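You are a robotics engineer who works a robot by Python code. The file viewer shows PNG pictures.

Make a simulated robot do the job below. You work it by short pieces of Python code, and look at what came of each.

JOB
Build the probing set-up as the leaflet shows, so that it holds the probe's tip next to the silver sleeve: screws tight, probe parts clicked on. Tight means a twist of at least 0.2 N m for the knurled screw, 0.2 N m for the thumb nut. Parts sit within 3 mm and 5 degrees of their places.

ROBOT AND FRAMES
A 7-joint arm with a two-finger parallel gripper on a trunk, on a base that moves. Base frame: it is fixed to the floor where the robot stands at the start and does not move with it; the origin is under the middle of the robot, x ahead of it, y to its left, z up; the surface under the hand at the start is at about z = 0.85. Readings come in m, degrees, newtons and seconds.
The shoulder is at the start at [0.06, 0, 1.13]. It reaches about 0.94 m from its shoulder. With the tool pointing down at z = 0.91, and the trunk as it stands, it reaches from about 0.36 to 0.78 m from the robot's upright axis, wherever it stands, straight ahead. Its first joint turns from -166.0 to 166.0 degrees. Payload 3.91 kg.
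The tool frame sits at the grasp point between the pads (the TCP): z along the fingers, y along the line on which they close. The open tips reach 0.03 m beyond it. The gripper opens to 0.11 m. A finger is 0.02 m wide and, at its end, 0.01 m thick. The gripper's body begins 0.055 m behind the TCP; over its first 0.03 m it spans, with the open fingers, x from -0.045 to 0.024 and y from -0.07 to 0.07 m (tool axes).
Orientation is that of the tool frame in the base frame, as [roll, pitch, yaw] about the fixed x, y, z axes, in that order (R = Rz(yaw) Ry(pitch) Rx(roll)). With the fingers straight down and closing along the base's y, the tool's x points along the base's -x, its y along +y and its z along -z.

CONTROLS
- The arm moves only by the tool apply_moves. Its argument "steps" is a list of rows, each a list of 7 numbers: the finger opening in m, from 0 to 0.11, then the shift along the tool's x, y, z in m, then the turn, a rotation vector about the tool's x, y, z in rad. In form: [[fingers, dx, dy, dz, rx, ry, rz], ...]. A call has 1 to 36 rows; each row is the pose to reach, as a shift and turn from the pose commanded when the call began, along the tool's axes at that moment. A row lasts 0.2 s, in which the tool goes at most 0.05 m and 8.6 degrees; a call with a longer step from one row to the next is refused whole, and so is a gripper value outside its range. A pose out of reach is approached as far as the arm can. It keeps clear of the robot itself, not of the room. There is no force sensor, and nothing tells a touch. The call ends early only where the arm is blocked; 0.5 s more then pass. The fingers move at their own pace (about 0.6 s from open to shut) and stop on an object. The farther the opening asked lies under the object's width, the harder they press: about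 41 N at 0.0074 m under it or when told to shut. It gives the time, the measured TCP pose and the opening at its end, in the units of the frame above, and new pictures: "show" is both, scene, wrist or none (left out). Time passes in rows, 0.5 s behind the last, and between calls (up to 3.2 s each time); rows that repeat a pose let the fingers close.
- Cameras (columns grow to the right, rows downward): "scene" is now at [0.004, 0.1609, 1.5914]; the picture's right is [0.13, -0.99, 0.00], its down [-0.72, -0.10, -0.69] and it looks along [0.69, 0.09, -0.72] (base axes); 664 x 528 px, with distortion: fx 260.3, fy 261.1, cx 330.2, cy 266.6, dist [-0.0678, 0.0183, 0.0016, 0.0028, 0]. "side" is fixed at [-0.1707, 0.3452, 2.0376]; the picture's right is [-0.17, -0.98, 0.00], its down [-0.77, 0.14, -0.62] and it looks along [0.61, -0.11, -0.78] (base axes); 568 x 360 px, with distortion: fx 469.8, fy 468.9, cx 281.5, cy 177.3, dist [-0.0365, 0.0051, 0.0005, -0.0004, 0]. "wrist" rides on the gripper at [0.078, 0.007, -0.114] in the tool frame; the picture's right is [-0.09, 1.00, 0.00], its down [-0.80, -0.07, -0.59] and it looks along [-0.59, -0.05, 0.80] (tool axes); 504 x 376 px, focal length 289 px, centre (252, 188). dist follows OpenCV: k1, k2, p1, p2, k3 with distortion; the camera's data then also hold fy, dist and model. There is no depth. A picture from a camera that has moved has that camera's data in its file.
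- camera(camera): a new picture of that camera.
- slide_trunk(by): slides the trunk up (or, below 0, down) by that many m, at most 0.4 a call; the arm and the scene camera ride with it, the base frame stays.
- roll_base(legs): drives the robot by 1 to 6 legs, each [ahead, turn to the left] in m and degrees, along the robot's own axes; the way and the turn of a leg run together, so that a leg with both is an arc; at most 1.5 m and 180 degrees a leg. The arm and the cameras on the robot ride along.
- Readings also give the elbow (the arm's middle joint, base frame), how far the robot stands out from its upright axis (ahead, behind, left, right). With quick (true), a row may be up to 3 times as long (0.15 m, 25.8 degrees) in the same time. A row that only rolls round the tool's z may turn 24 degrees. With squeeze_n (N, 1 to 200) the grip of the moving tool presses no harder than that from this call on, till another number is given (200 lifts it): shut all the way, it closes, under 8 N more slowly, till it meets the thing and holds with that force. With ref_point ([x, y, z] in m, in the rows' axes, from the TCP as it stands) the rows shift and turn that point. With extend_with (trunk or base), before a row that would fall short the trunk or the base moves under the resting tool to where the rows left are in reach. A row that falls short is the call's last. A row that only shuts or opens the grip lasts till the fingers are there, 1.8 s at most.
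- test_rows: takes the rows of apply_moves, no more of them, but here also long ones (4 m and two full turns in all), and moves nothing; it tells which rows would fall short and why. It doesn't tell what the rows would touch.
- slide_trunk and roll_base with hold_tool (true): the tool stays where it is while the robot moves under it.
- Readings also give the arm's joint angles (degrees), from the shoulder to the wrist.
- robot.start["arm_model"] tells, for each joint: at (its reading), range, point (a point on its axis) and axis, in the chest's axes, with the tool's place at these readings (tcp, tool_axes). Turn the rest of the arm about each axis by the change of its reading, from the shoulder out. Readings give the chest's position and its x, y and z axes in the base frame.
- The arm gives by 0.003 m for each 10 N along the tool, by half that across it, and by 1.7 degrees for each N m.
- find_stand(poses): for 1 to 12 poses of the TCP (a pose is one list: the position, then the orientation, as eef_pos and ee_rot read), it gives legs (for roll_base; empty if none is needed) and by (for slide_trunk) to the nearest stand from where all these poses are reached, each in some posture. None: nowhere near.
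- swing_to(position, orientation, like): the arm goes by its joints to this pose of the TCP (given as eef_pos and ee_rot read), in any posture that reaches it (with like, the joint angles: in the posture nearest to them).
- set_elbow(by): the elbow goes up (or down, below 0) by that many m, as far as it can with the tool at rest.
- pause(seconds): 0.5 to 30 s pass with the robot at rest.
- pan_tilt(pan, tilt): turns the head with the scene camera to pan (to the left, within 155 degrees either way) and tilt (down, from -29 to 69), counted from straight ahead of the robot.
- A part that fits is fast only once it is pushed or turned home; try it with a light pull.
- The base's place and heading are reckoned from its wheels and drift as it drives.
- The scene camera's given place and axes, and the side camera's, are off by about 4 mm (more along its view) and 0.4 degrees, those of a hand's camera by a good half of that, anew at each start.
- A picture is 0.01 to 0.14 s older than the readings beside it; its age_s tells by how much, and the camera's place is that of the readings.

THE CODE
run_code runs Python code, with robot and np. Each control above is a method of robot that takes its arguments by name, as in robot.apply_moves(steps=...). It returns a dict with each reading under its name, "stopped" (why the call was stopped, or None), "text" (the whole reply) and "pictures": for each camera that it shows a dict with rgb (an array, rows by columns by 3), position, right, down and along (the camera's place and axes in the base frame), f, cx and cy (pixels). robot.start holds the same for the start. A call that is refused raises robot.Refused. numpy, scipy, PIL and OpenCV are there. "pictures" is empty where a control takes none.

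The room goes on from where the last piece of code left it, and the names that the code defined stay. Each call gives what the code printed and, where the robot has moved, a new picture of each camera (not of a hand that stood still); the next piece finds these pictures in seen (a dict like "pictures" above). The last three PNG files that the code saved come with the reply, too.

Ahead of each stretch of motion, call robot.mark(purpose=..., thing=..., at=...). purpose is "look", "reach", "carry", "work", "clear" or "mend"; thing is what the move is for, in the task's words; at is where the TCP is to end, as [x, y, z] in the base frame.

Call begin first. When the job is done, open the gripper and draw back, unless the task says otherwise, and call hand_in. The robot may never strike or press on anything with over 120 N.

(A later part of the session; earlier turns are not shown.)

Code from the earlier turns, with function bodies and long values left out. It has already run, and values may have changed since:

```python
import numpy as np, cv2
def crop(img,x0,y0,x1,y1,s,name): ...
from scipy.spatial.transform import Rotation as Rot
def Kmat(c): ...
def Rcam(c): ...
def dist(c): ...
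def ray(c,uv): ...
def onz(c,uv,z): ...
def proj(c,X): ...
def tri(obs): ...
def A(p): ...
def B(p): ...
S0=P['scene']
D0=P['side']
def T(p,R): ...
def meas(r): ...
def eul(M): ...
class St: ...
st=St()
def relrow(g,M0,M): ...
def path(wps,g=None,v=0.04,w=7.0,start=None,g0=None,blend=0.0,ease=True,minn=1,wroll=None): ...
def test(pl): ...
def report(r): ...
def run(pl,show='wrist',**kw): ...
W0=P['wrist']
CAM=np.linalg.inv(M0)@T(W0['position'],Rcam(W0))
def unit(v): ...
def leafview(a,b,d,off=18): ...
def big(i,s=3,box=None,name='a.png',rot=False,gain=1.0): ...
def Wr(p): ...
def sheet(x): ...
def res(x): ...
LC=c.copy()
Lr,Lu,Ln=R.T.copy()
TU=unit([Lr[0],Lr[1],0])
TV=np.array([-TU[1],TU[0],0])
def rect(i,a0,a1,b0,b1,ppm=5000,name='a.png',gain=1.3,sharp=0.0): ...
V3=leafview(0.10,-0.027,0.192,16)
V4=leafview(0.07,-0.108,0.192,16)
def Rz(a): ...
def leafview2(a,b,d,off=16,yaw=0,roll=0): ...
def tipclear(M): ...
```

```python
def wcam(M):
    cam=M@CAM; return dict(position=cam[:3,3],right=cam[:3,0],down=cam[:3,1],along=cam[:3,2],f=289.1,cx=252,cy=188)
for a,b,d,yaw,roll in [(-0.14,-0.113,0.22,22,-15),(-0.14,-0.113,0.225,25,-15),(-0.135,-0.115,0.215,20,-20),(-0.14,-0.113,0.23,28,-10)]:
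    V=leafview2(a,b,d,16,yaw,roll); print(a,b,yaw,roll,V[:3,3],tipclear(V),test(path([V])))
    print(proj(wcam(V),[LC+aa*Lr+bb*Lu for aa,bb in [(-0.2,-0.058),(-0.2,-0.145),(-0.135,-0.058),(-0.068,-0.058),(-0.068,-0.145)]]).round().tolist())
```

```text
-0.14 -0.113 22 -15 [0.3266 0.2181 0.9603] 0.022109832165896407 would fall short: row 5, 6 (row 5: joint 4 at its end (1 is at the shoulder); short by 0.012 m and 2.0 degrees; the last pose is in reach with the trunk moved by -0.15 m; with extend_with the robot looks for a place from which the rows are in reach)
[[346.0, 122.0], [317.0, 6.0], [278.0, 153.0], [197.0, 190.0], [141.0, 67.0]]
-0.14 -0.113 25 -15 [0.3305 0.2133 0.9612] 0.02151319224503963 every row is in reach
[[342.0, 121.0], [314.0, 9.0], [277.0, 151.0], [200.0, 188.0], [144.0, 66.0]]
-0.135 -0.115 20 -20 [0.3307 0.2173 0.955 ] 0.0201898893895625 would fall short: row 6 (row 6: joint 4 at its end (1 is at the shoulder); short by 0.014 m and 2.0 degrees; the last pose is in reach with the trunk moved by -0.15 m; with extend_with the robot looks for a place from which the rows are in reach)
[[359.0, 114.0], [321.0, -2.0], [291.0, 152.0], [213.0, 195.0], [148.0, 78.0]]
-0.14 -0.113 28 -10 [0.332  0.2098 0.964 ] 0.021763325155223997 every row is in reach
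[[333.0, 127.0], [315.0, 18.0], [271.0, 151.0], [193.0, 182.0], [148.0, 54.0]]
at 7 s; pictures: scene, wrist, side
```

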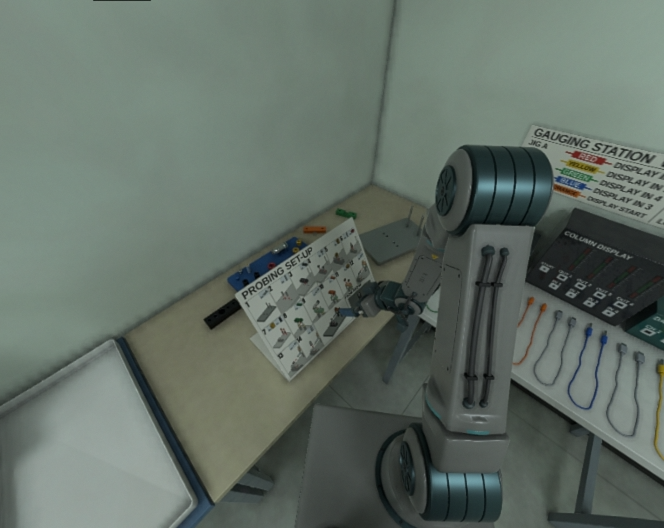

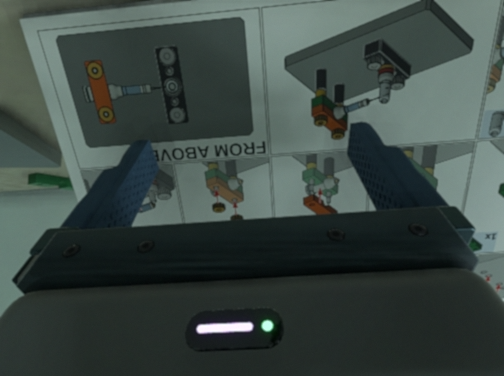

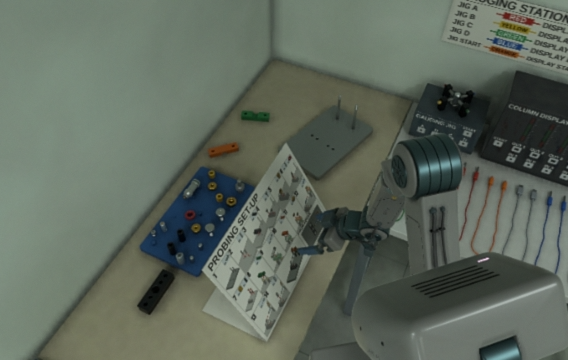

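```python
V5=leafview2(-0.14,-0.111,0.228,16,26,-15)
pl=path([V5],v=0.035); print(test(pl),min(tipclear(M) for g,M in pl))
robot.mark(purpose='look',thing='leaflet',at=list(V5[:3,3]))
r=run(pl)
rect(-1,-0.21,-0.03,-0.15,0.0,7000,sharp=1.0)
```

```text
every row is in reach 0.022451571107161356
t 8.8 pos [0.3327, 0.2124, 0.9634] rot [146.1, 38.8, -133.7] grip 0.1096 stopped None
  err base mm [ 0.3  1.1 -0.4] rot(tool) deg [ 0.16 -0.1   0.06] q [-5.8, 29.8, 5.9, 145.5, 93.2, 46.3, -138.9] chest z 1.1306 elbow [0.2759, 0.0243, 1.4399]
  pic 4 wrist
at 9 s; pictures: scene, wrist, side, a.png
```

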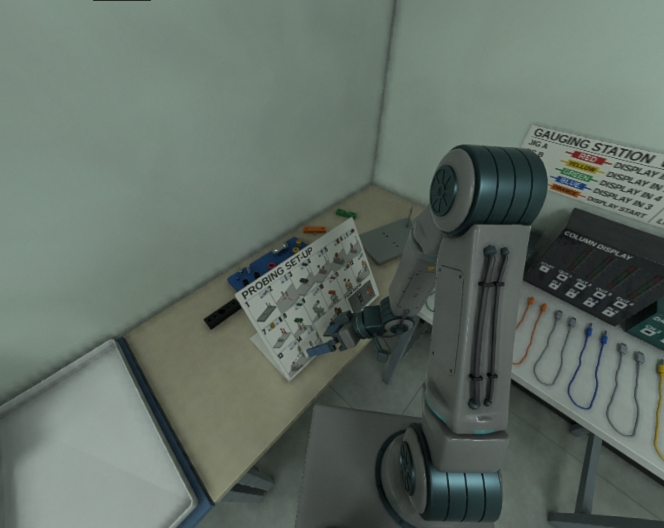

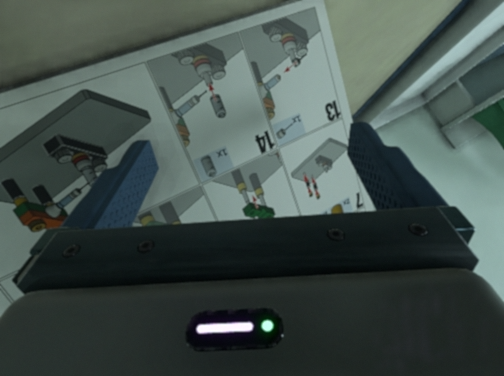

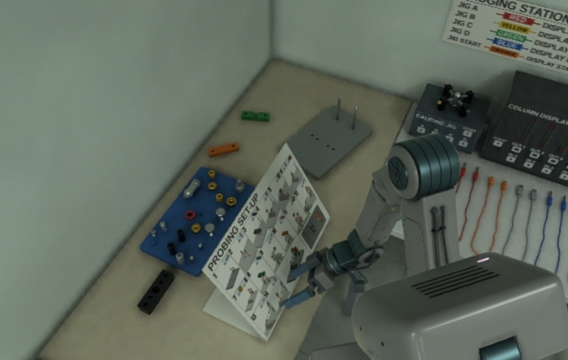

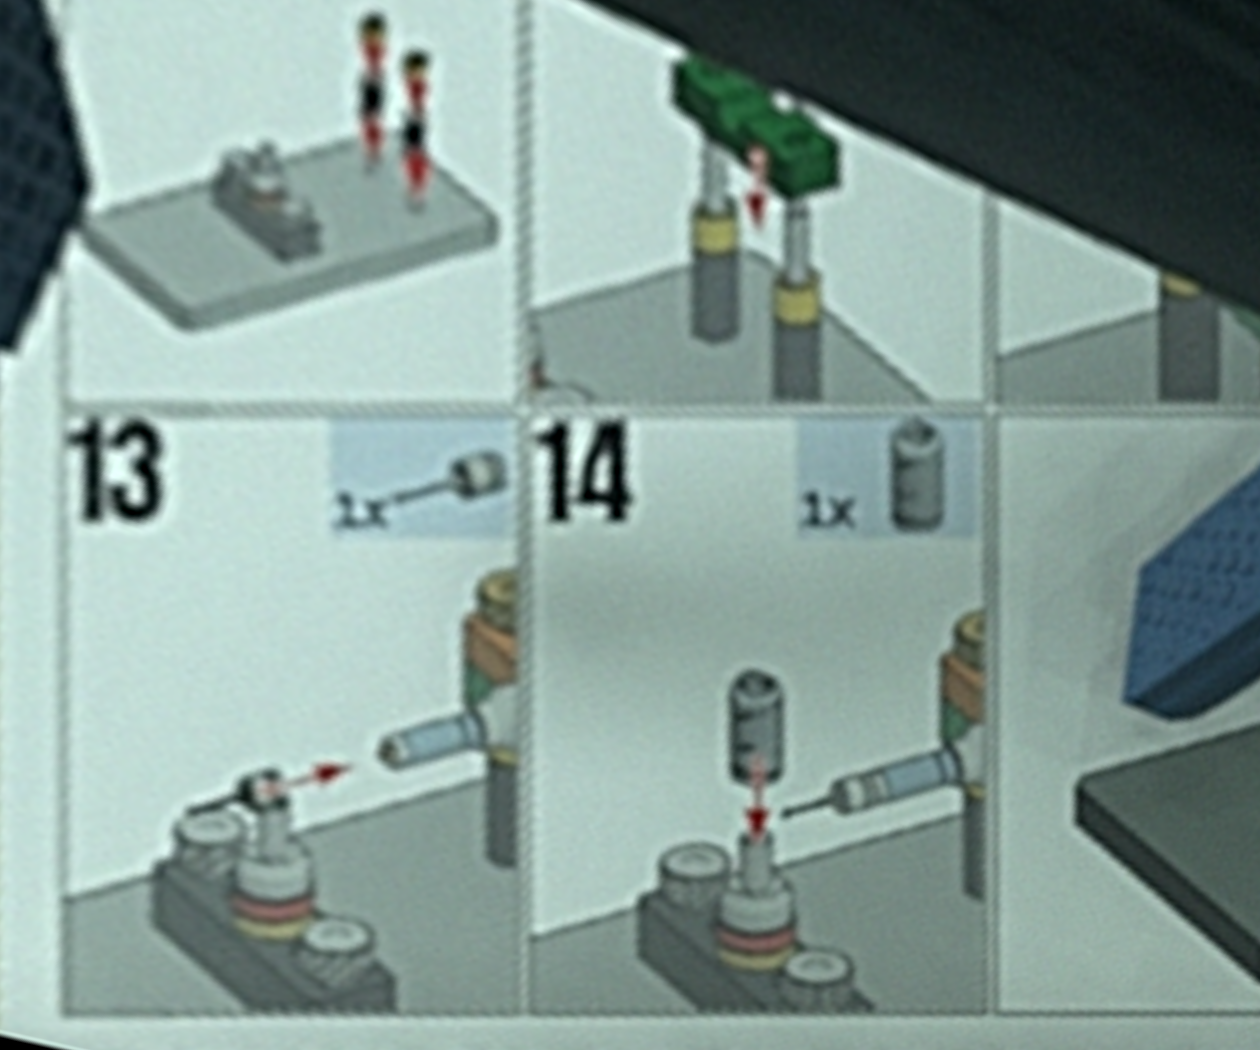

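```python
ZT=0.857
def uv(p): p=np.array(p); return np.array([p@TU,p@TV,p[2]])
def xyz(u,v,z): return u*TU+v*TV+np.array([0,0,z])
side={'pin1':((287,712),.03),'pin2':((321,662),.03),'block':((143,838),.025),'screw1':((359,592),.05),'screw2':((402,528),.05),'brassA':((303,592),.025),'brassB':((369,423),.025),'brassC':((446,485),.03),'red':((280,538),.015),'mandrel':((480,428),.04),'blk1':((244,607),.05),'blk2':((204,659),.05),'yel1':((367,370),.03),'yel2':((398,463),.03),'green':((542,140),.02),'orange':((414,276),.02),'probe':((287,435),.025),'ext':((170,575),.045),'stylus':((135,610),.045),'sleeve':((238,702),.045),
'h1':((769,222),.018),'h2':((789,235),.018),'h3':((832,263),.018),'h4':((852,275),.018),'stud1':((869,156),.018),'stud2':((933,193),.018),'tray1':((80,668),.008),'tray2':((330,347),.008),'tray3':((312,785),.008)}
for k,(p,h) in side.items():
    X=onz(D0,B(p),ZT+h); print(k,X,uv(X)[:2])
for nm,p in {'tab far corner':(372,183),'tab right':(467,222),'tab front left':(214,501),'tab back left':(124,334),'tab edge':(406,303)}.items():
    print(nm,uv(onz(S0,p,ZT)))
for nm,p in {'white corner':(362,220),'white back':(414,103),'white front r':(450,255),'tab fr':(413,101),'tab edge':(300,358)}.items():
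    print(nm,uv(onz(D0,p,ZT)))
print(tri([(S0,(404,304)),(D0,(362,220))]), uv(tri([(S0,(404,304)),(D0,(362,220))])[0]))
print('leg foot',uv(onz(S0,(386,381),0)),uv(onz(D0,(349,312),0)), 'other leg',uv(onz(S0,(270,483),0)))
im=seen['side']['rgb']; crop(im,300,150,568,360,4,'a.png')
crop(D0['rgb'],130,155,260,325,8,'b.png')
```

```text
pin1 [0.4962 0.4798 0.887 ] [0.1196 0.6798]
pin2 [0.532  0.4539 0.887 ] [0.1638 0.6799]
block [0.4207 0.5802 0.882 ] [-0.0006  0.7167]
screw1 [0.5725 0.4215 0.907 ] [0.2155 0.6774]
screw2 [0.6221 0.3862 0.907 ] [0.2764 0.678 ]
brassA [0.5959 0.4632 0.882 ] [0.21  0.725]
brassB [0.7427 0.4031 0.882 ] [0.3641 0.7625]
brassC [0.6695 0.3506 0.887 ] [0.3357 0.6771]
red [0.6534 0.4783 0.872 ] [0.2477 0.7709]
mandrel [0.7112 0.3191 0.897 ] [0.3879 0.6761]
blk1 [0.574  0.5026 0.907 ] [0.1691 0.744 ]
blk2 [0.5362 0.5318 0.907 ] [0.1214 0.7454]
yel1 [0.792 0.4   0.887] [0.4058 0.789 ]
yel2 [0.6964 0.3843 0.887 ] [0.3377 0.7202]
green [1.0368 0.2262 0.877 ] [0.7059 0.7923]
orange [0.8946 0.3536 0.877 ] [0.5161 0.8118]
probe [0.742  0.4665 0.882 ] [0.3262 0.8135]
ext [0.6137 0.5546 0.902 ] [0.1706 0.8094]
stylus [0.5881 0.5797 0.902 ] [0.1352 0.8147]
sleeve [0.5011 0.5107 0.902 ] [0.1054 0.7077]
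h1 [0.9056 0.0494 0.875 ] [0.7037 0.5721]
h2 [0.8878 0.036  0.875 ] [0.6972 0.5508]
h3 [0.8501 0.0076 0.875 ] [0.6834 0.5057]
h4 [ 0.834  -0.0056  0.875 ] [0.6781 0.4855]
stud1 [ 0.9688 -0.0546  0.875 ] [0.8159 0.5252]
stud2 [ 0.9149 -0.0979  0.875 ] [0.7978 0.4584]
tray1 [0.5703 0.6268 0.865 ] [0.0931 0.8422]
tray2 [0.8399 0.4287 0.865 ] [0.4277 0.8404]
tray3 [0.4493 0.4688 0.865 ] [0.0881 0.6433]
tab far corner [1.0576 0.9005 0.857 ]
tab right [1.0798 0.3501 0.857 ]
tab front left [-0.263   0.3187  0.857 ]
tab back left [-0.2649  0.8963  0.857 ]
tab edge [0.4725 0.3084 0.857 ]
white corner [0.4636 0.3019 0.857 ]
white back [1.0364 0.3045 0.857 ]
white front r [0.4606 0.0342 0.857 ]
tab fr [1.0454 0.3109 0.857 ]
tab edge [0.0117 0.2997 0.857 ]
(array([ 0.5154, -0.008 ,  0.9156]), [array([ 0.5, -0.3]), array([-0.4,  0.4])]) [0.4217 0.2964 0.9156]
leg foot [0.555  0.2867 0.    ] [0.5512 0.2733 0.    ] other leg [-0.235   0.4016  0.    ]
at 9 s; pictures: a.png, b.png
```

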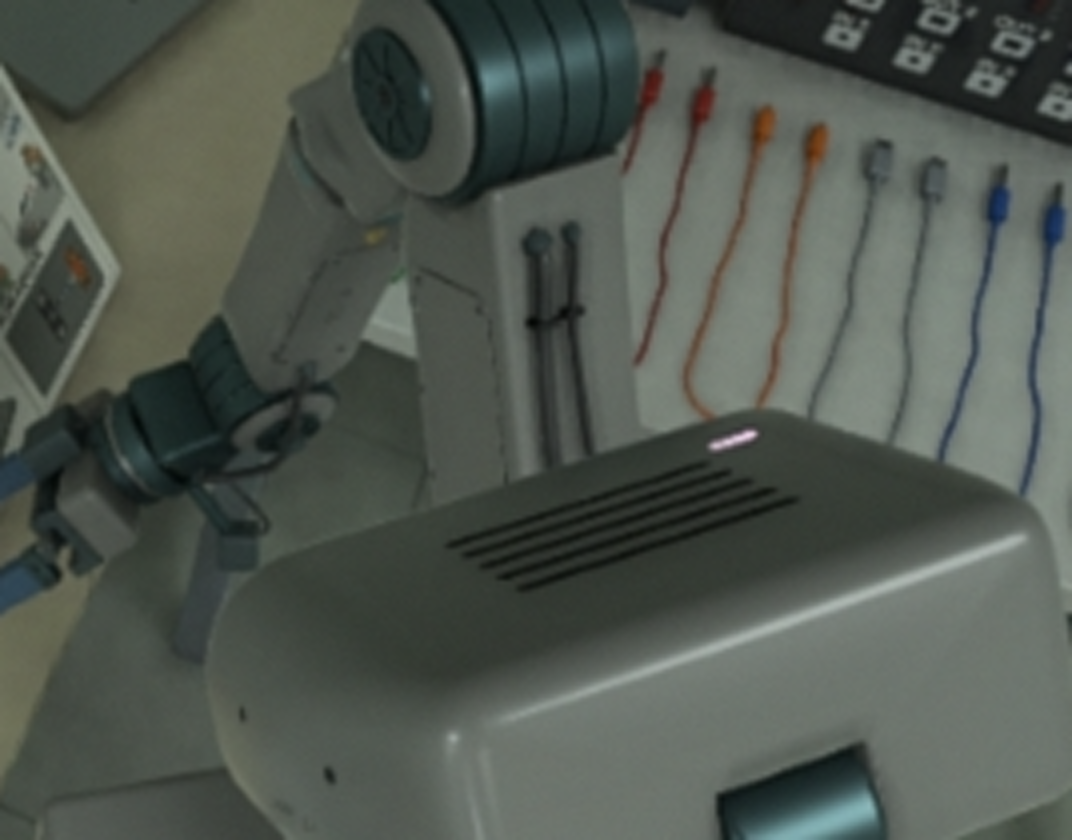

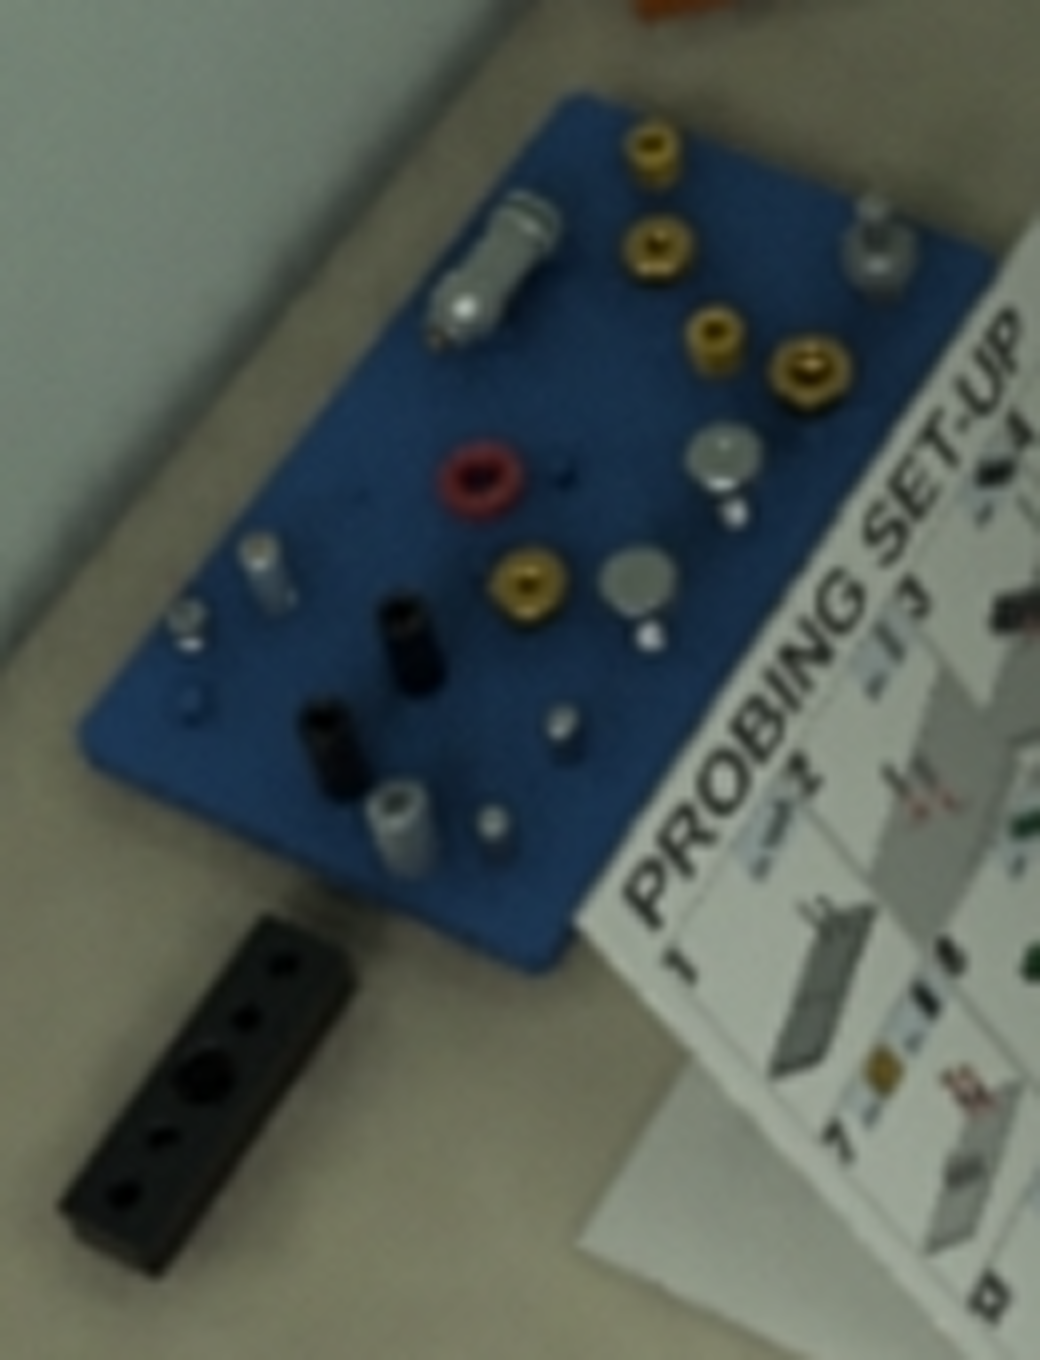

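```python
def gam(im,g=0.6): return (255*(im/255.)**g).astype(np.uint8)
crop(gam(S0['rgb']),180,280,480,528,4,'a.png')
crop(gam(st_im:=seen['scene']['rgb']),480,330,664,528,4,'b.png')
crop(gam(D0['rgb']),290,190,440,360,5,'c.png')
print(robot.find_stand(poses=[[*xyz(0.706,0.792,0.88),180,0,-160],[*xyz(0,0.717,0.88),180,0,-126],[*xyz(0.135,0.815,0.9),180,0,-126],[*xyz(0.81,0.49,1.0),180,0,-180],[*xyz(0.69,0.53,0.9),180,0,-180]])['text'])
```

```text
legs: [[0.0, 11.3], [0.3824, 0.0], [0.0, 48.7]]
by: -0.3
at 9 s; pictures: scene, wrist, side, a.png, b.png, c.png
```

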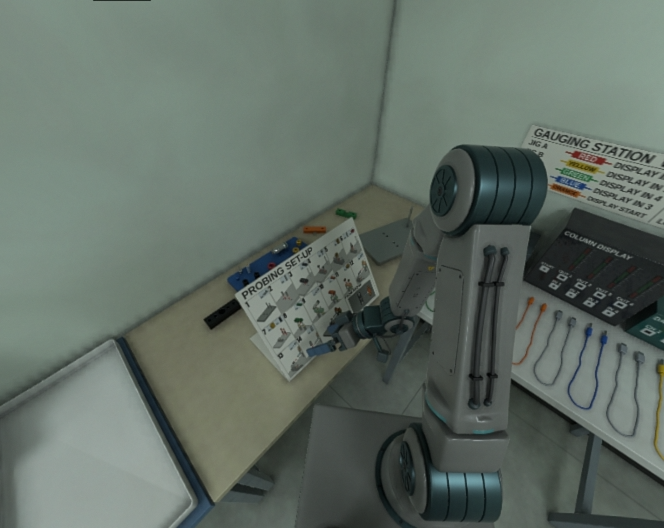

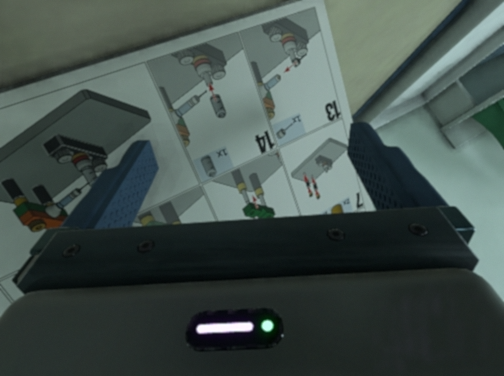

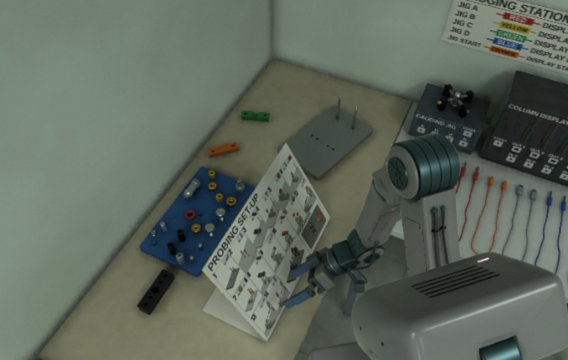

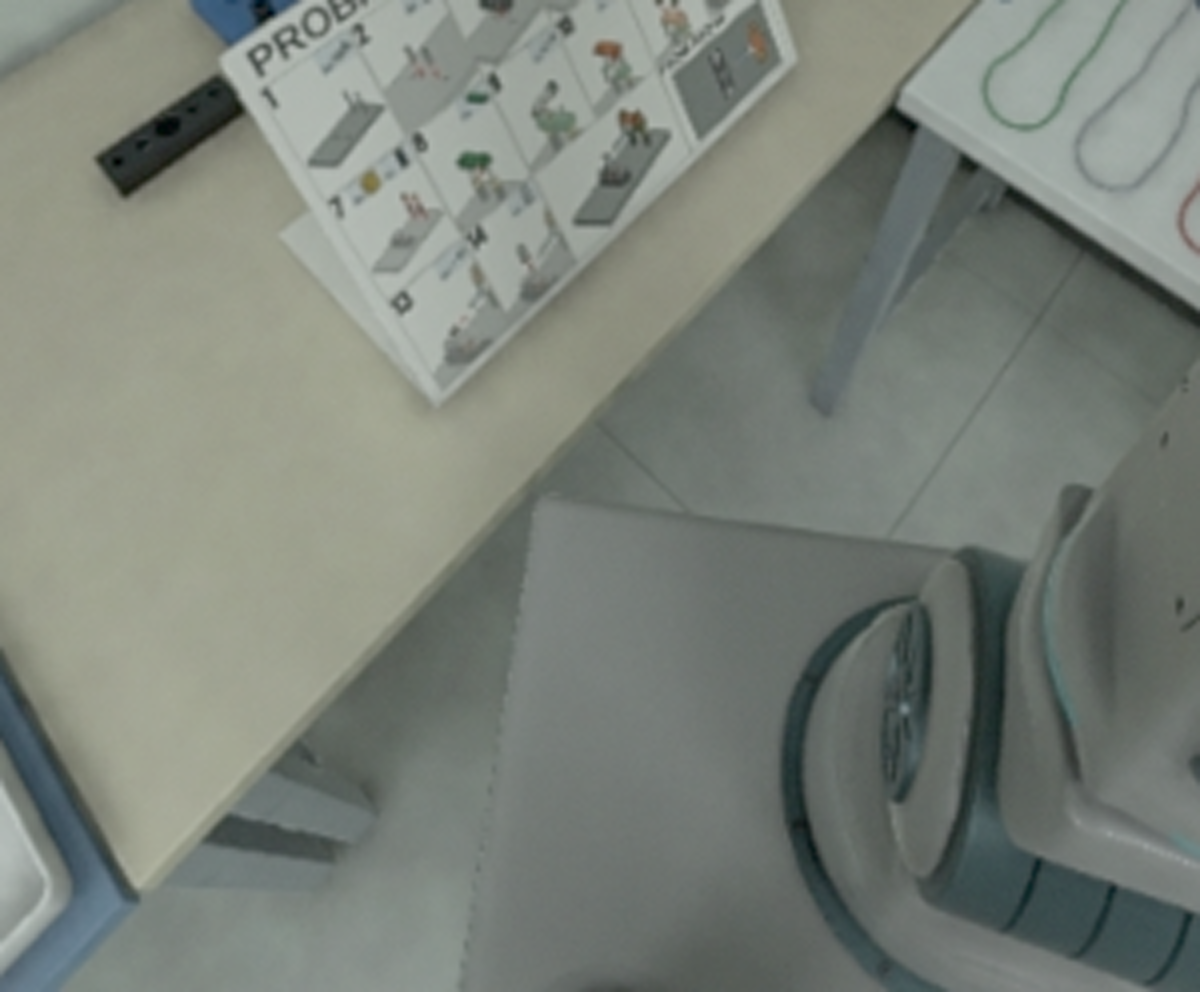

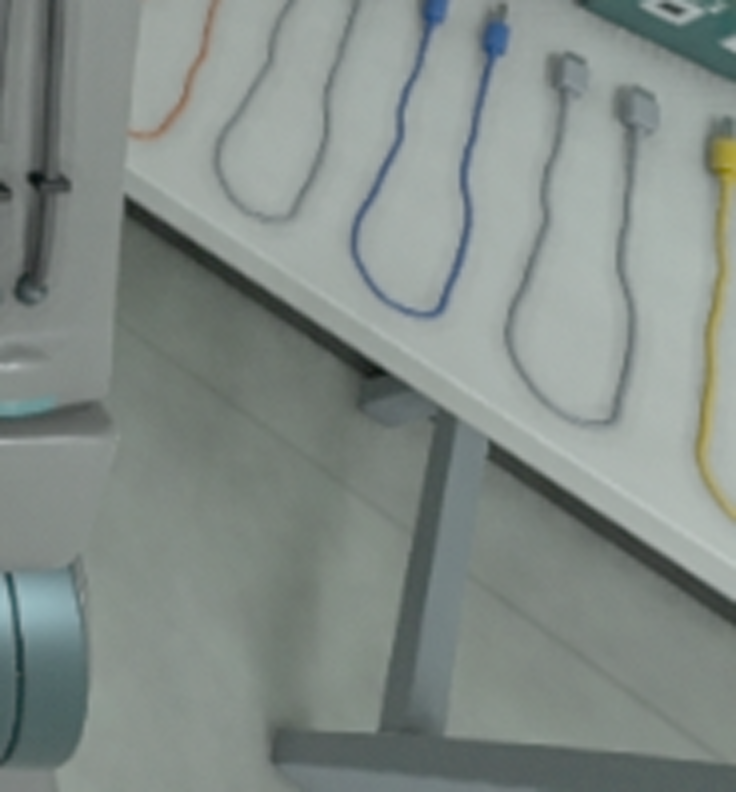

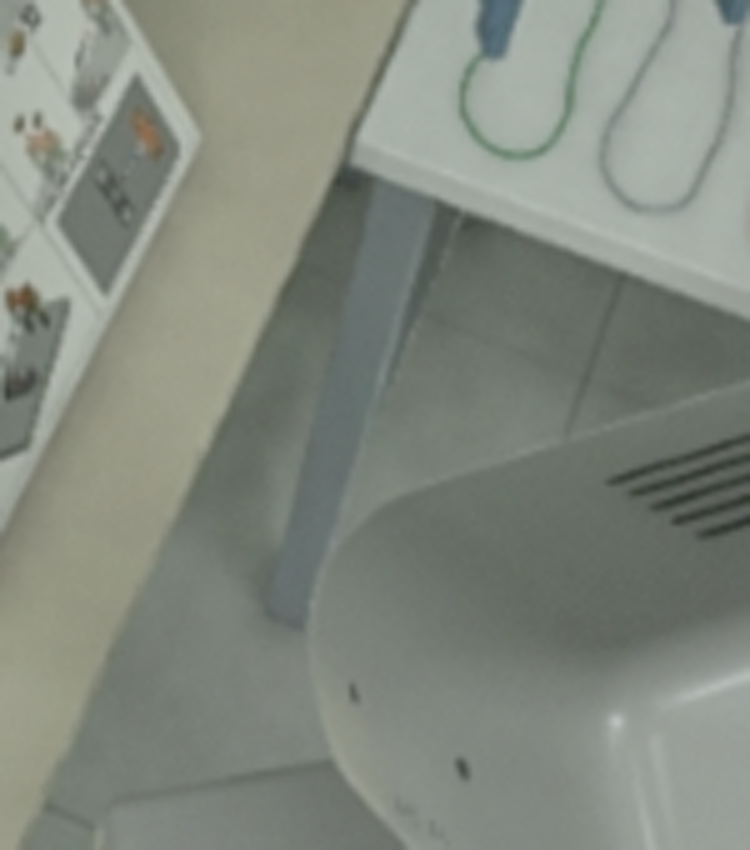

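```python
X,e=tri([(S0,(404.3,303.5)),(D0,(361.5,219.5)),(W0,(289,130))]); print('white corner',X,uv(X),e)
X,e=tri([(S0,(386,382)),(D0,(348,314)),(W0,(253,44))]); print('leg foot',X,uv(X),e)
X,e=tri([(S0,(315,404)),(D0,(311.5,350))]); print('box corner',X,uv(X),e)
for z in (0.3,0.4,0.5,0.6,0.66,0.7): print(z,onz(S0,(315,404),z),onz(D0,(311.5,350),z),onz(S0,(296,526),z),onz(S0,(420,418),z))
for p in [(549,518),(584,513),(594,436),(575,430),(660,526)]:
    print(p,uv(onz(S0,p,0.0)),uv(onz(S0,p,0.1)),uv(onz(S0,p,0.15)))
for p in [(520,383),(660,481)]: print('edge',uv(onz(S0,p,0.84)))
# table front edge in wrist start picture
for z in (0.84,0.85,0.86,0.87):
    print(z,uv(onz(W0,(388,0),z)),uv(onz(W0,(295,122),z)),uv(onz(S0,(300,412),z)),uv(onz(S0,(395,312),z)))
crop(gam(W0['rgb']),180,0,400,230,4,'a.png')
```

```text
white corner [ 0.5687 -0.0312  0.8385] [0.4785 0.3089 0.8385] [array([1.4, 1.5]), array([-0.8, -0.7]), array([2. , 1.4])]
leg foot [ 0.5754 -0.0847  0.0704] [0.5153 0.2696 0.0704] [array([0.3, 1.7]), array([ 0.7, -1. ]), array([1.7, 1.4])]
box corner [0.1685 0.2175 0.9682] [0.0085 0.275  0.9682] [array([0.1, 1.7]), array([-0.6, -1.5])]
0.3 [0.3521 0.2797 0.3   ] [0.3747 0.1367 0.3   ] [-0.0686  0.2788  0.3   ] [ 0.3545 -0.197   0.3   ]
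0.4 [0.3251 0.2705 0.4   ] [0.3433 0.1487 0.4   ] [-0.063   0.2697  0.4   ] [ 0.3273 -0.1693  0.4   ]
0.5 [0.2982 0.2613 0.5   ] [0.3119 0.1607 0.5   ] [-0.0574  0.2606  0.5   ] [ 0.3002 -0.1416  0.5   ]
0.6 [0.2712 0.2521 0.6   ] [0.2805 0.1727 0.6   ] [-0.0517  0.2514  0.6   ] [ 0.273  -0.1139  0.6   ]
0.66 [0.255  0.2466 0.66  ] [0.2617 0.1799 0.66  ] [-0.0484  0.246   0.66  ] [ 0.2568 -0.0972  0.66  ]
0.7 [0.2442 0.2429 0.7   ] [0.2492 0.1847 0.7   ] [-0.0461  0.2423  0.7   ] [ 0.2459 -0.0861  0.7   ]
(549, 518) [ 0.5564 -0.6141  0.    ] [ 0.5157 -0.5671  0.1   ] [ 0.4954 -0.5437  0.15  ]
(584, 513) [ 0.6857 -0.7242  0.    ] [ 0.6369 -0.6704  0.1   ] [ 0.6125 -0.6435  0.15  ]
(594, 436) [ 1.0804 -0.7124  0.    ] [ 1.0068 -0.6593  0.1   ] [ 0.9699 -0.6327  0.15  ]
(575, 430) [ 1.0423 -0.631   0.    ] [ 0.9711 -0.583   0.1   ] [ 0.9355 -0.559   0.15  ]
(660, 526) [ 0.8712 -0.9569  0.    ] [ 0.8107 -0.8885  0.1   ] [ 0.7805 -0.8542  0.15  ]
edge [ 0.4715 -0.0826  0.84  ]
edge [ 0.46   -0.3846  0.84  ]
0.84 [0.2696 0.3085 0.84  ] [0.4615 0.3044 0.84  ] [-0.0096  0.3217  0.84  ] [0.4269 0.3195 0.84  ]
0.85 [0.2711 0.3048 0.85  ] [0.4586 0.3008 0.85  ] [-0.0107  0.3192  0.85  ] [0.42  0.317 0.85 ]
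0.86 [0.2727 0.3011 0.86  ] [0.4556 0.2972 0.86  ] [-0.0118  0.3167  0.86  ] [0.4131 0.3145 0.86  ]
0.87 [0.2742 0.2974 0.87  ] [0.4527 0.2936 0.87  ] [-0.0129  0.3142  0.87  ] [0.4062 0.3121 0.87  ]
at 9 s; pictures: a.png
```

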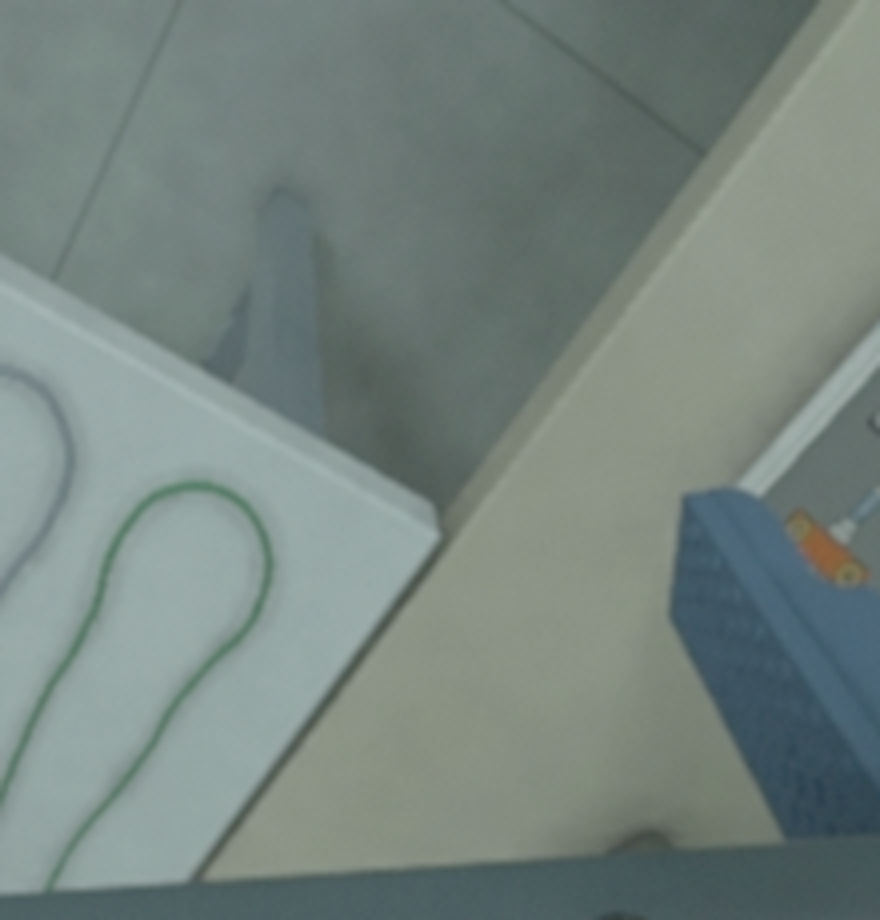

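```python
def frame(z,xhint):
    z=unit(z); x=np.array(xhint,float); x=unit(x-z*(x@z)); return np.array([x,np.cross(z,x),z]).T
def tl(wps):
    rows=[relrow(0.11,st.cmd,M) for M in wps]
    return robot.test_rows(steps=rows)['text']
Rd=frame([0,0,-1],[-1,0,0]); Rb=frame([-1,0,0],[0,0,1])
for z in (0.95,0.88,0.82,0.75,0.65):
    w=[T([0.5,0,1.0],Rd),T([0.40,0,z],frame([-1,0,-1],[0,0,1])),T([0.3,0,z],Rb)]+[T([x,0,z],Rb) for x in (0.26,0.22,0.19,0.16,0.13,0.10)]
    try: print(z,tl(w))
    except Exception as e: print(z,e)
```

```text
0.95 would fall short: row 6, 7, 8, 9 (row 6: the arm would meet the robot's body; short by 0.013 m and 0.0 degrees; the last pose is in reach with the trunk moved by -0.35 m; with extend_with the robot looks for a place from which the rows are in reach)
0.88 would fall short: row 6, 7, 8, 9 (row 6: the arm would meet the robot's body; short by 0.013 m and 0.0 degrees; the last pose is in reach with the trunk moved by -0.4 m; with extend_with the robot looks for a place from which the rows are in reach)
0.82 every row is in reach
0.75 every row is in reach
0.65 every row is in reach
at 9 s; pictures: scene, wrist, side
```

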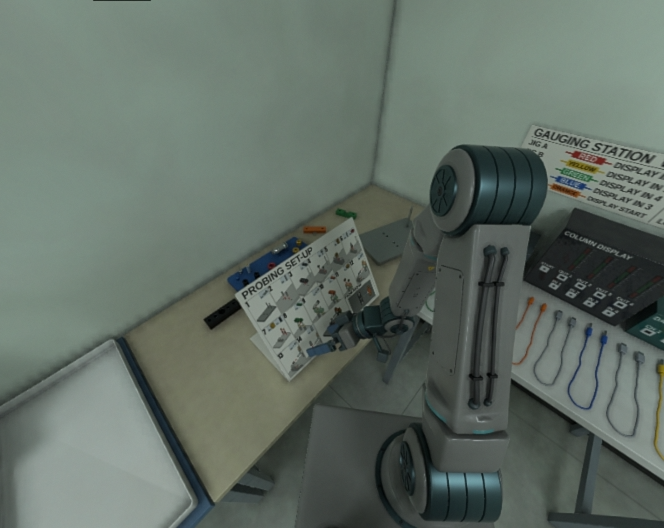

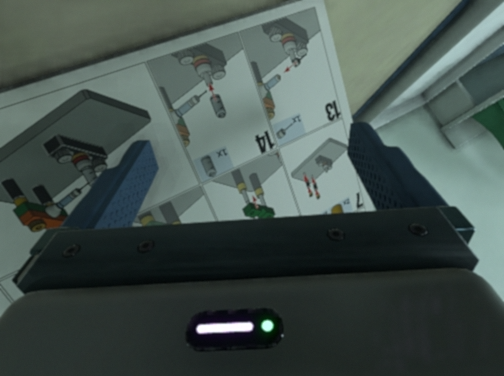

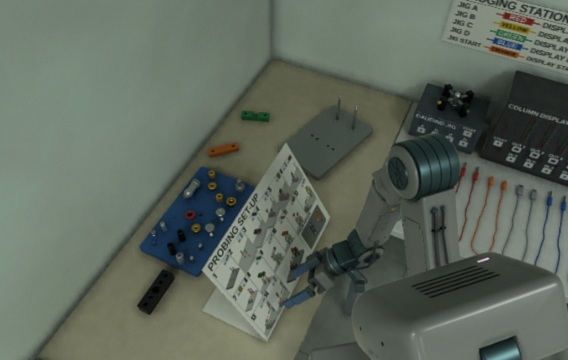

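```python
import re
def probe(z,xs,y=0.0,R=Rb):
    w=[T([0.5,y,1.0],Rd),T([0.42,y,z],frame([-1,0,-1],[0,0,1])),T([0.34,y,z],R)]+[T([x,y,z],R) for x in xs]
    t=tl(w); m=re.search(r'row (\d+): (.*?); short by ([\d.]+)',t)
    if not m: return 'free'
    i=int(m.group(1))-4
    return (xs[i]+float(m.group(3))-0.03 if i>=0 else None, m.group(2), i)
for z in (0.87,0.86,0.85,0.84,0.83):
    print(z,probe(z,[0.26,0.22,0.19,0.17]))
for z in (0.78,0.7,0.6):
    print(z,probe(z,[0.26,0.22,0.18,0.14,0.1,0.06,0.02,-0.02,-0.06]))
for y in (0.15,-0.15,0.26,-0.26,0.3,-0.3):
    print('y',y,probe(0.92,[0.26,0.22,0.18,0.14,0.1],y), probe(0.76,[0.26,0.22,0.18,0.14,0.1,0.06,0.02],y))
```

```text
0.87 (0.17300000000000001, "the arm would meet the robot's body", 2)
0.86 free
0.85 free
0.84 free
0.83 free
0.78 (0.022000000000000006, "the arm would meet the robot's body", 6)
0.7 free
0.6 (None, 'joint 2 at its end (1 is at the shoulder)', -1)
y 0.15 (0.173, "the arm would meet the robot's body", 2) free
y -0.15 (0.174, "the arm would meet the robot's body", 2) free
y 0.26 (0.173, "the arm would meet the robot's body", 2) free
y -0.26 free free
y 0.3 free free
y -0.3 free free
at 9 s; pictures: scene, wrist, side
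```

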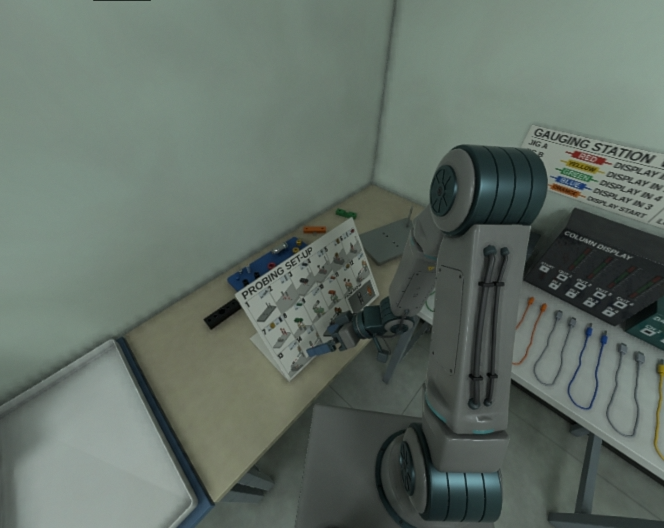

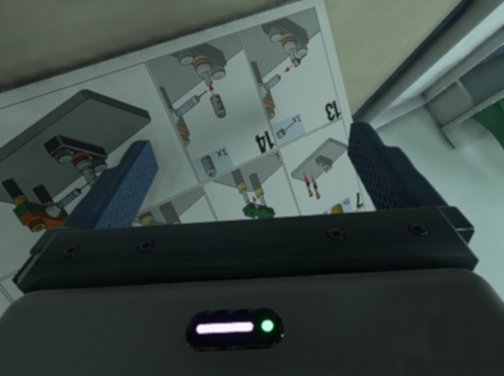

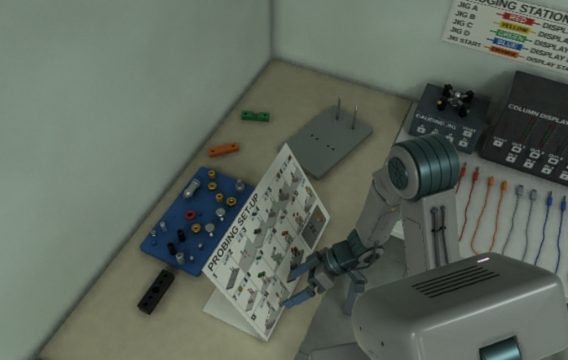

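```python
robot.mark(purpose='look',thing='room for the base',at=list(st.cmd[:3,3]))
r=robot.pan_tilt(pan=90,tilt=69)
c=r['pictures']['scene']; print(c['position'])
im=gam(c['rgb']).copy()
for z,col in ((0.25,(255,0,0)),):
    for p in proj(c,[[0.258*np.cos(a),0.258*np.sin(a),z] for a in np.linspace(0,np.pi,19)]): cv2.circle(im,tuple(np.round(p).astype(int).tolist()),1,col,-1)
    for p in proj(c,[[0.258,0.258,z],[-0.258,0.258,z]]): cv2.circle(im,tuple(np.round(p).astype(int).tolist()),2,(0,0,255),-1)
crop(im,150,220,520,528,3,'a.png')
```

```text
[-0.0764  0.2065  1.564 ]
at 11 s; pictures: scene, wrist, side, a.png
```

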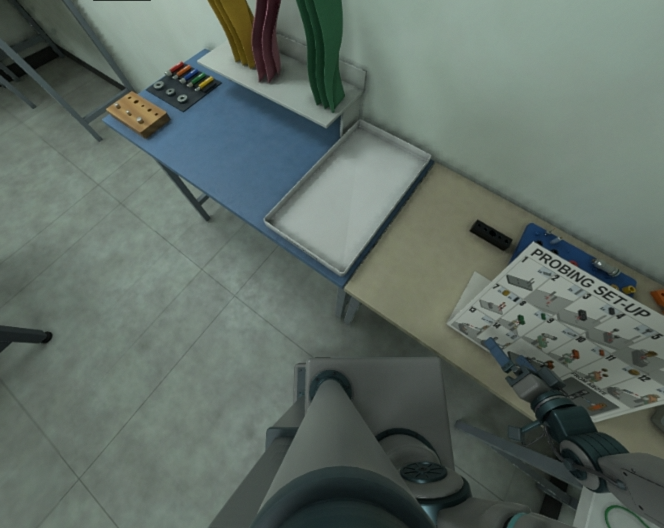

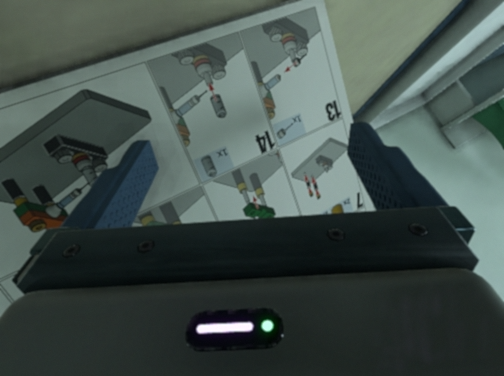

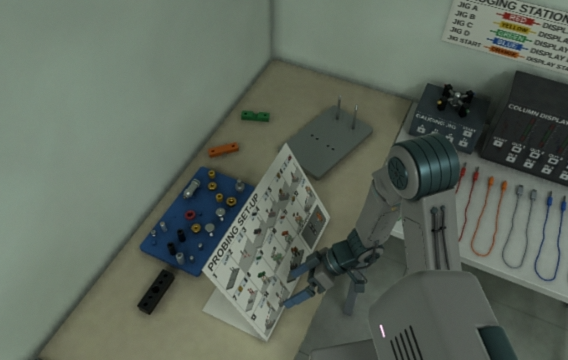

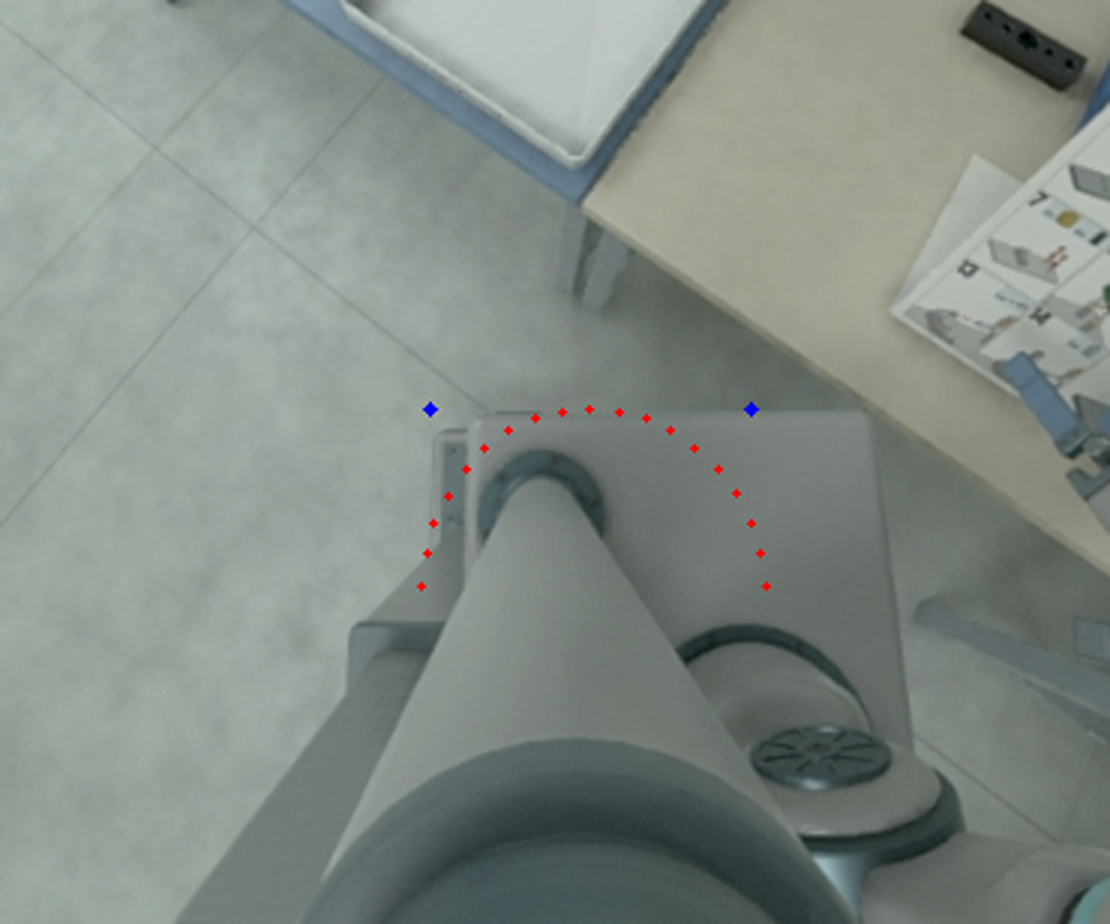

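```python
S1=c
X,e=tri([(S0,(386,383)),(S1,(455.7,423.3)),(W0,(251,46))]); print('leg foot',X,uv(X),e)
for z in (0.0,0.05): print(uv(onz(S1,(455.7,423.3),z)),uv(onz(S0,(386,383),z)),uv(onz(W0,(251,46),z)),uv(onz(D0,(348,314),z)))
# leg higher up, just below the table top
for z in (0.75,0.7): print('top',uv(onz(S0,(409,312),z)),uv(onz(S0,(419,318),z)),uv(onz(D0,(365,226),z)),uv(onz(D0,(377,230),z)))
print('left legs',uv(onz(S1,(348,323),0)),uv(onz(S1,(339,318),0)))
h0=np.degrees(np.arctan2(np.array([1,0,0])@TV,np.array([1,0,0])@TU)); print(h0)
obst=[(u,v) for u in(0.495,0.54) for v in (0.24,0.295)]+[(-0.2,0.36),(-0.27,0.31)]
def sim(legs,p=(0,0),h=None):
    h=np.radians(h0 if h is None else h); p=np.array(p,float); out=[]
    for d,a in legs:
        n=30
        for i in range(n):
            da=np.radians(a)/n; p=p+d/n*np.array([np.cos(h+da/2),np.sin(h+da/2)]); h+=da; out.append((*p,h))
    return np.array(out)
def clr(tr):
    m=9
    for o in obst:
        d=np.array(o)-tr[:,:2]; x=np.abs(d[:,0]*np.cos(tr[:,2])+d[:,1]*np.sin(tr[:,2]))-0.26; y=np.abs(-d[:,0]*np.sin(tr[:,2])+d[:,1]*np.cos(tr[:,2]))-0.258
        m=min(m,np.where((x>0)&(y>0),np.hypot(x,y),np.maximum(x,y)).min())
    return m
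from scipy.optimize import minimize
for goal in [(0.20,0.21,90),(0.19,0.22,90),(0.17,0.22,88)]:
  best=None
  for seed in range(12):
    rg=np.random.default_rng(seed)
    def L(x): return [(x[0],x[1]*100),(x[2],x[3]*100),(x[4],x[5]*100)]
    f=lambda x: np.sum(np.sqrt(x[0::2]**2+(0.26*np.radians(x[1::2]*100))**2+1e-8))
    cons=[{'type':'eq','fun':lambda x: sim(L(x))[-1]-np.array([goal[0],goal[1],np.radians(goal[2])])},{'type':'ineq','fun':lambda x: clr(sim(L(x)))-0.028}]
    s=minimize(f,np.array([0.05,-0.4,0.2,0.9,0.2,0])+rg.normal(0,0.1,6),constraints=cons,method='SLSQP')
    if s.success and (best is None or s.fun<best.fun): best=s
  if best is not None: print(goal,best.fun,np.round(L(best.x),3).tolist(),clr(sim(L(best.x))))
```

```text
leg foot [ 0.5959 -0.0926  0.0002] [0.5366 0.2752 0.0002] [array([-0.2,  1.6]), array([0.7, 1.8]), array([2. , 1.7])]
[0.5297 0.2808 0.    ] [0.5452 0.2797 0.    ] [0.5354 0.2653 0.    ] [0.5404 0.2739 0.    ]
[0.5069 0.2757 0.05  ] [0.5252 0.2751 0.05  ] [0.5275 0.2607 0.05  ] [0.5188 0.2716 0.05  ]
top [0.5262 0.3025 0.75  ] [0.5291 0.2601 0.75  ] [0.5188 0.2963 0.75  ] [0.5212 0.2562 0.75  ]
top [0.5629 0.3126 0.7   ] [0.566  0.2677 0.7   ] [0.5521 0.3008 0.7   ] [0.5547 0.2592 0.7   ]
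left legs [-0.243   0.3852  0.    ] [-0.3035  0.3781  0.    ]
35.98868399264031
(0.2, 0.21, 90) 0.7785603018323534 [[0.433, 62.899], [-0.164, 10.652], [-0.012, -19.539]] 0.027999349277755825
(0.19, 0.22, 90) 0.6995494363318453 [[0.21, 31.197], [0.245, 0.012], [-0.173, 22.802]] 0.02800000000395333
(0.17, 0.22, 88) 0.5345124349288771 [[0.21, 31.197], [0.153, 0.0], [-0.086, 20.814]] 0.027999990319828694
at 11 s; pictures: none, as the robot has not moved
```

```python
obst=[(u,v) for u in(0.517,0.56) for v in (0.25,0.275,0.305)]+[(-0.22,0.36),(-0.28,0.35)]
for goal,fw in [((0.20,0.21,90),1),((0.20,0.21,90),0),((0.185,0.22,88),1),((0.17,0.23,87),1),((0.16,0.23,85),1)]:
  best=None
  for seed in range(14):
    rg=np.random.default_rng(seed)
    cons=[{'type':'eq','fun':lambda x: sim(L(x))[-1]-np.array([goal[0],goal[1],np.radians(goal[2])])},{'type':'ineq','fun':lambda x: clr(sim(L(x)))-0.025}]
    x0=np.array([0.05,-0.3,0.15,0.8,0.15,0])+rg.normal(0,0.1,6)
    s=minimize(f,x0,constraints=cons,method='SLSQP',bounds=[(0 if fw else -1,1),(-2,2)]*3)
    if s.success and (best is None or s.fun<best.fun): best=s
  if best is not None: print(goal,round(best.fun,3),np.round(L(best.x),3).tolist(),round(clr(sim(L(best.x))),3))
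  else: print(goal,None)
```

```text
(0.2, 0.21, 90) 0.803 [[0.193, -40.173], [0.0, 80.899], [0.16, 13.286]] 0.025
(0.2, 0.21, 90) 0.672 [[0.241, 29.464], [0.201, 0.393], [-0.162, 24.154]] 0.025
(0.185, 0.22, 88) 0.555 [[0.184, -12.043], [0.0, 45.521], [0.131, 18.533]] 0.025
(0.17, 0.23, 87) 0.39 [[0.119, 8.349], [0.156, 31.927], [0.02, 10.735]] 0.025
(0.16, 0.23, 85) 0.371 [[0.147, 16.46], [0.087, 15.964], [0.054, 16.587]] 0.033
at 11 s; pictures: none, as the robot has not moved
```

```python
V6=leafview2(-0.095,0.07,0.215,16,14,-8)
pl=path([V6],v=0.04); print(test(pl),min(tipclear(M) for g,M in pl))
if 'every row' in test(pl):
    robot.mark(purpose='look',thing='leaflet',at=list(V6[:3,3]))
    r=run(pl)
    rect(-1,-0.21,0.01,0.015,0.125,7000,sharp=1.0)
```

```text
every row is in reach 0.022890644243778138
t 12.6 pos [0.4037, 0.2759, 1.1236] rot [161.0, 42.5, -131.2] grip 0.1096 stopped None
  err base mm [1.5 1.3 1.9] rot(tool) deg [ 0.21 -0.14  0.19] q [-13.9, 6.0, 9.9, 132.9, 76.4, 34.9, -96.6] chest z 1.1306 elbow [0.1311, 0.0274, 1.5038]
  pic 5 wrist
at 13 s; pictures: scene, wrist, side, a.png
```

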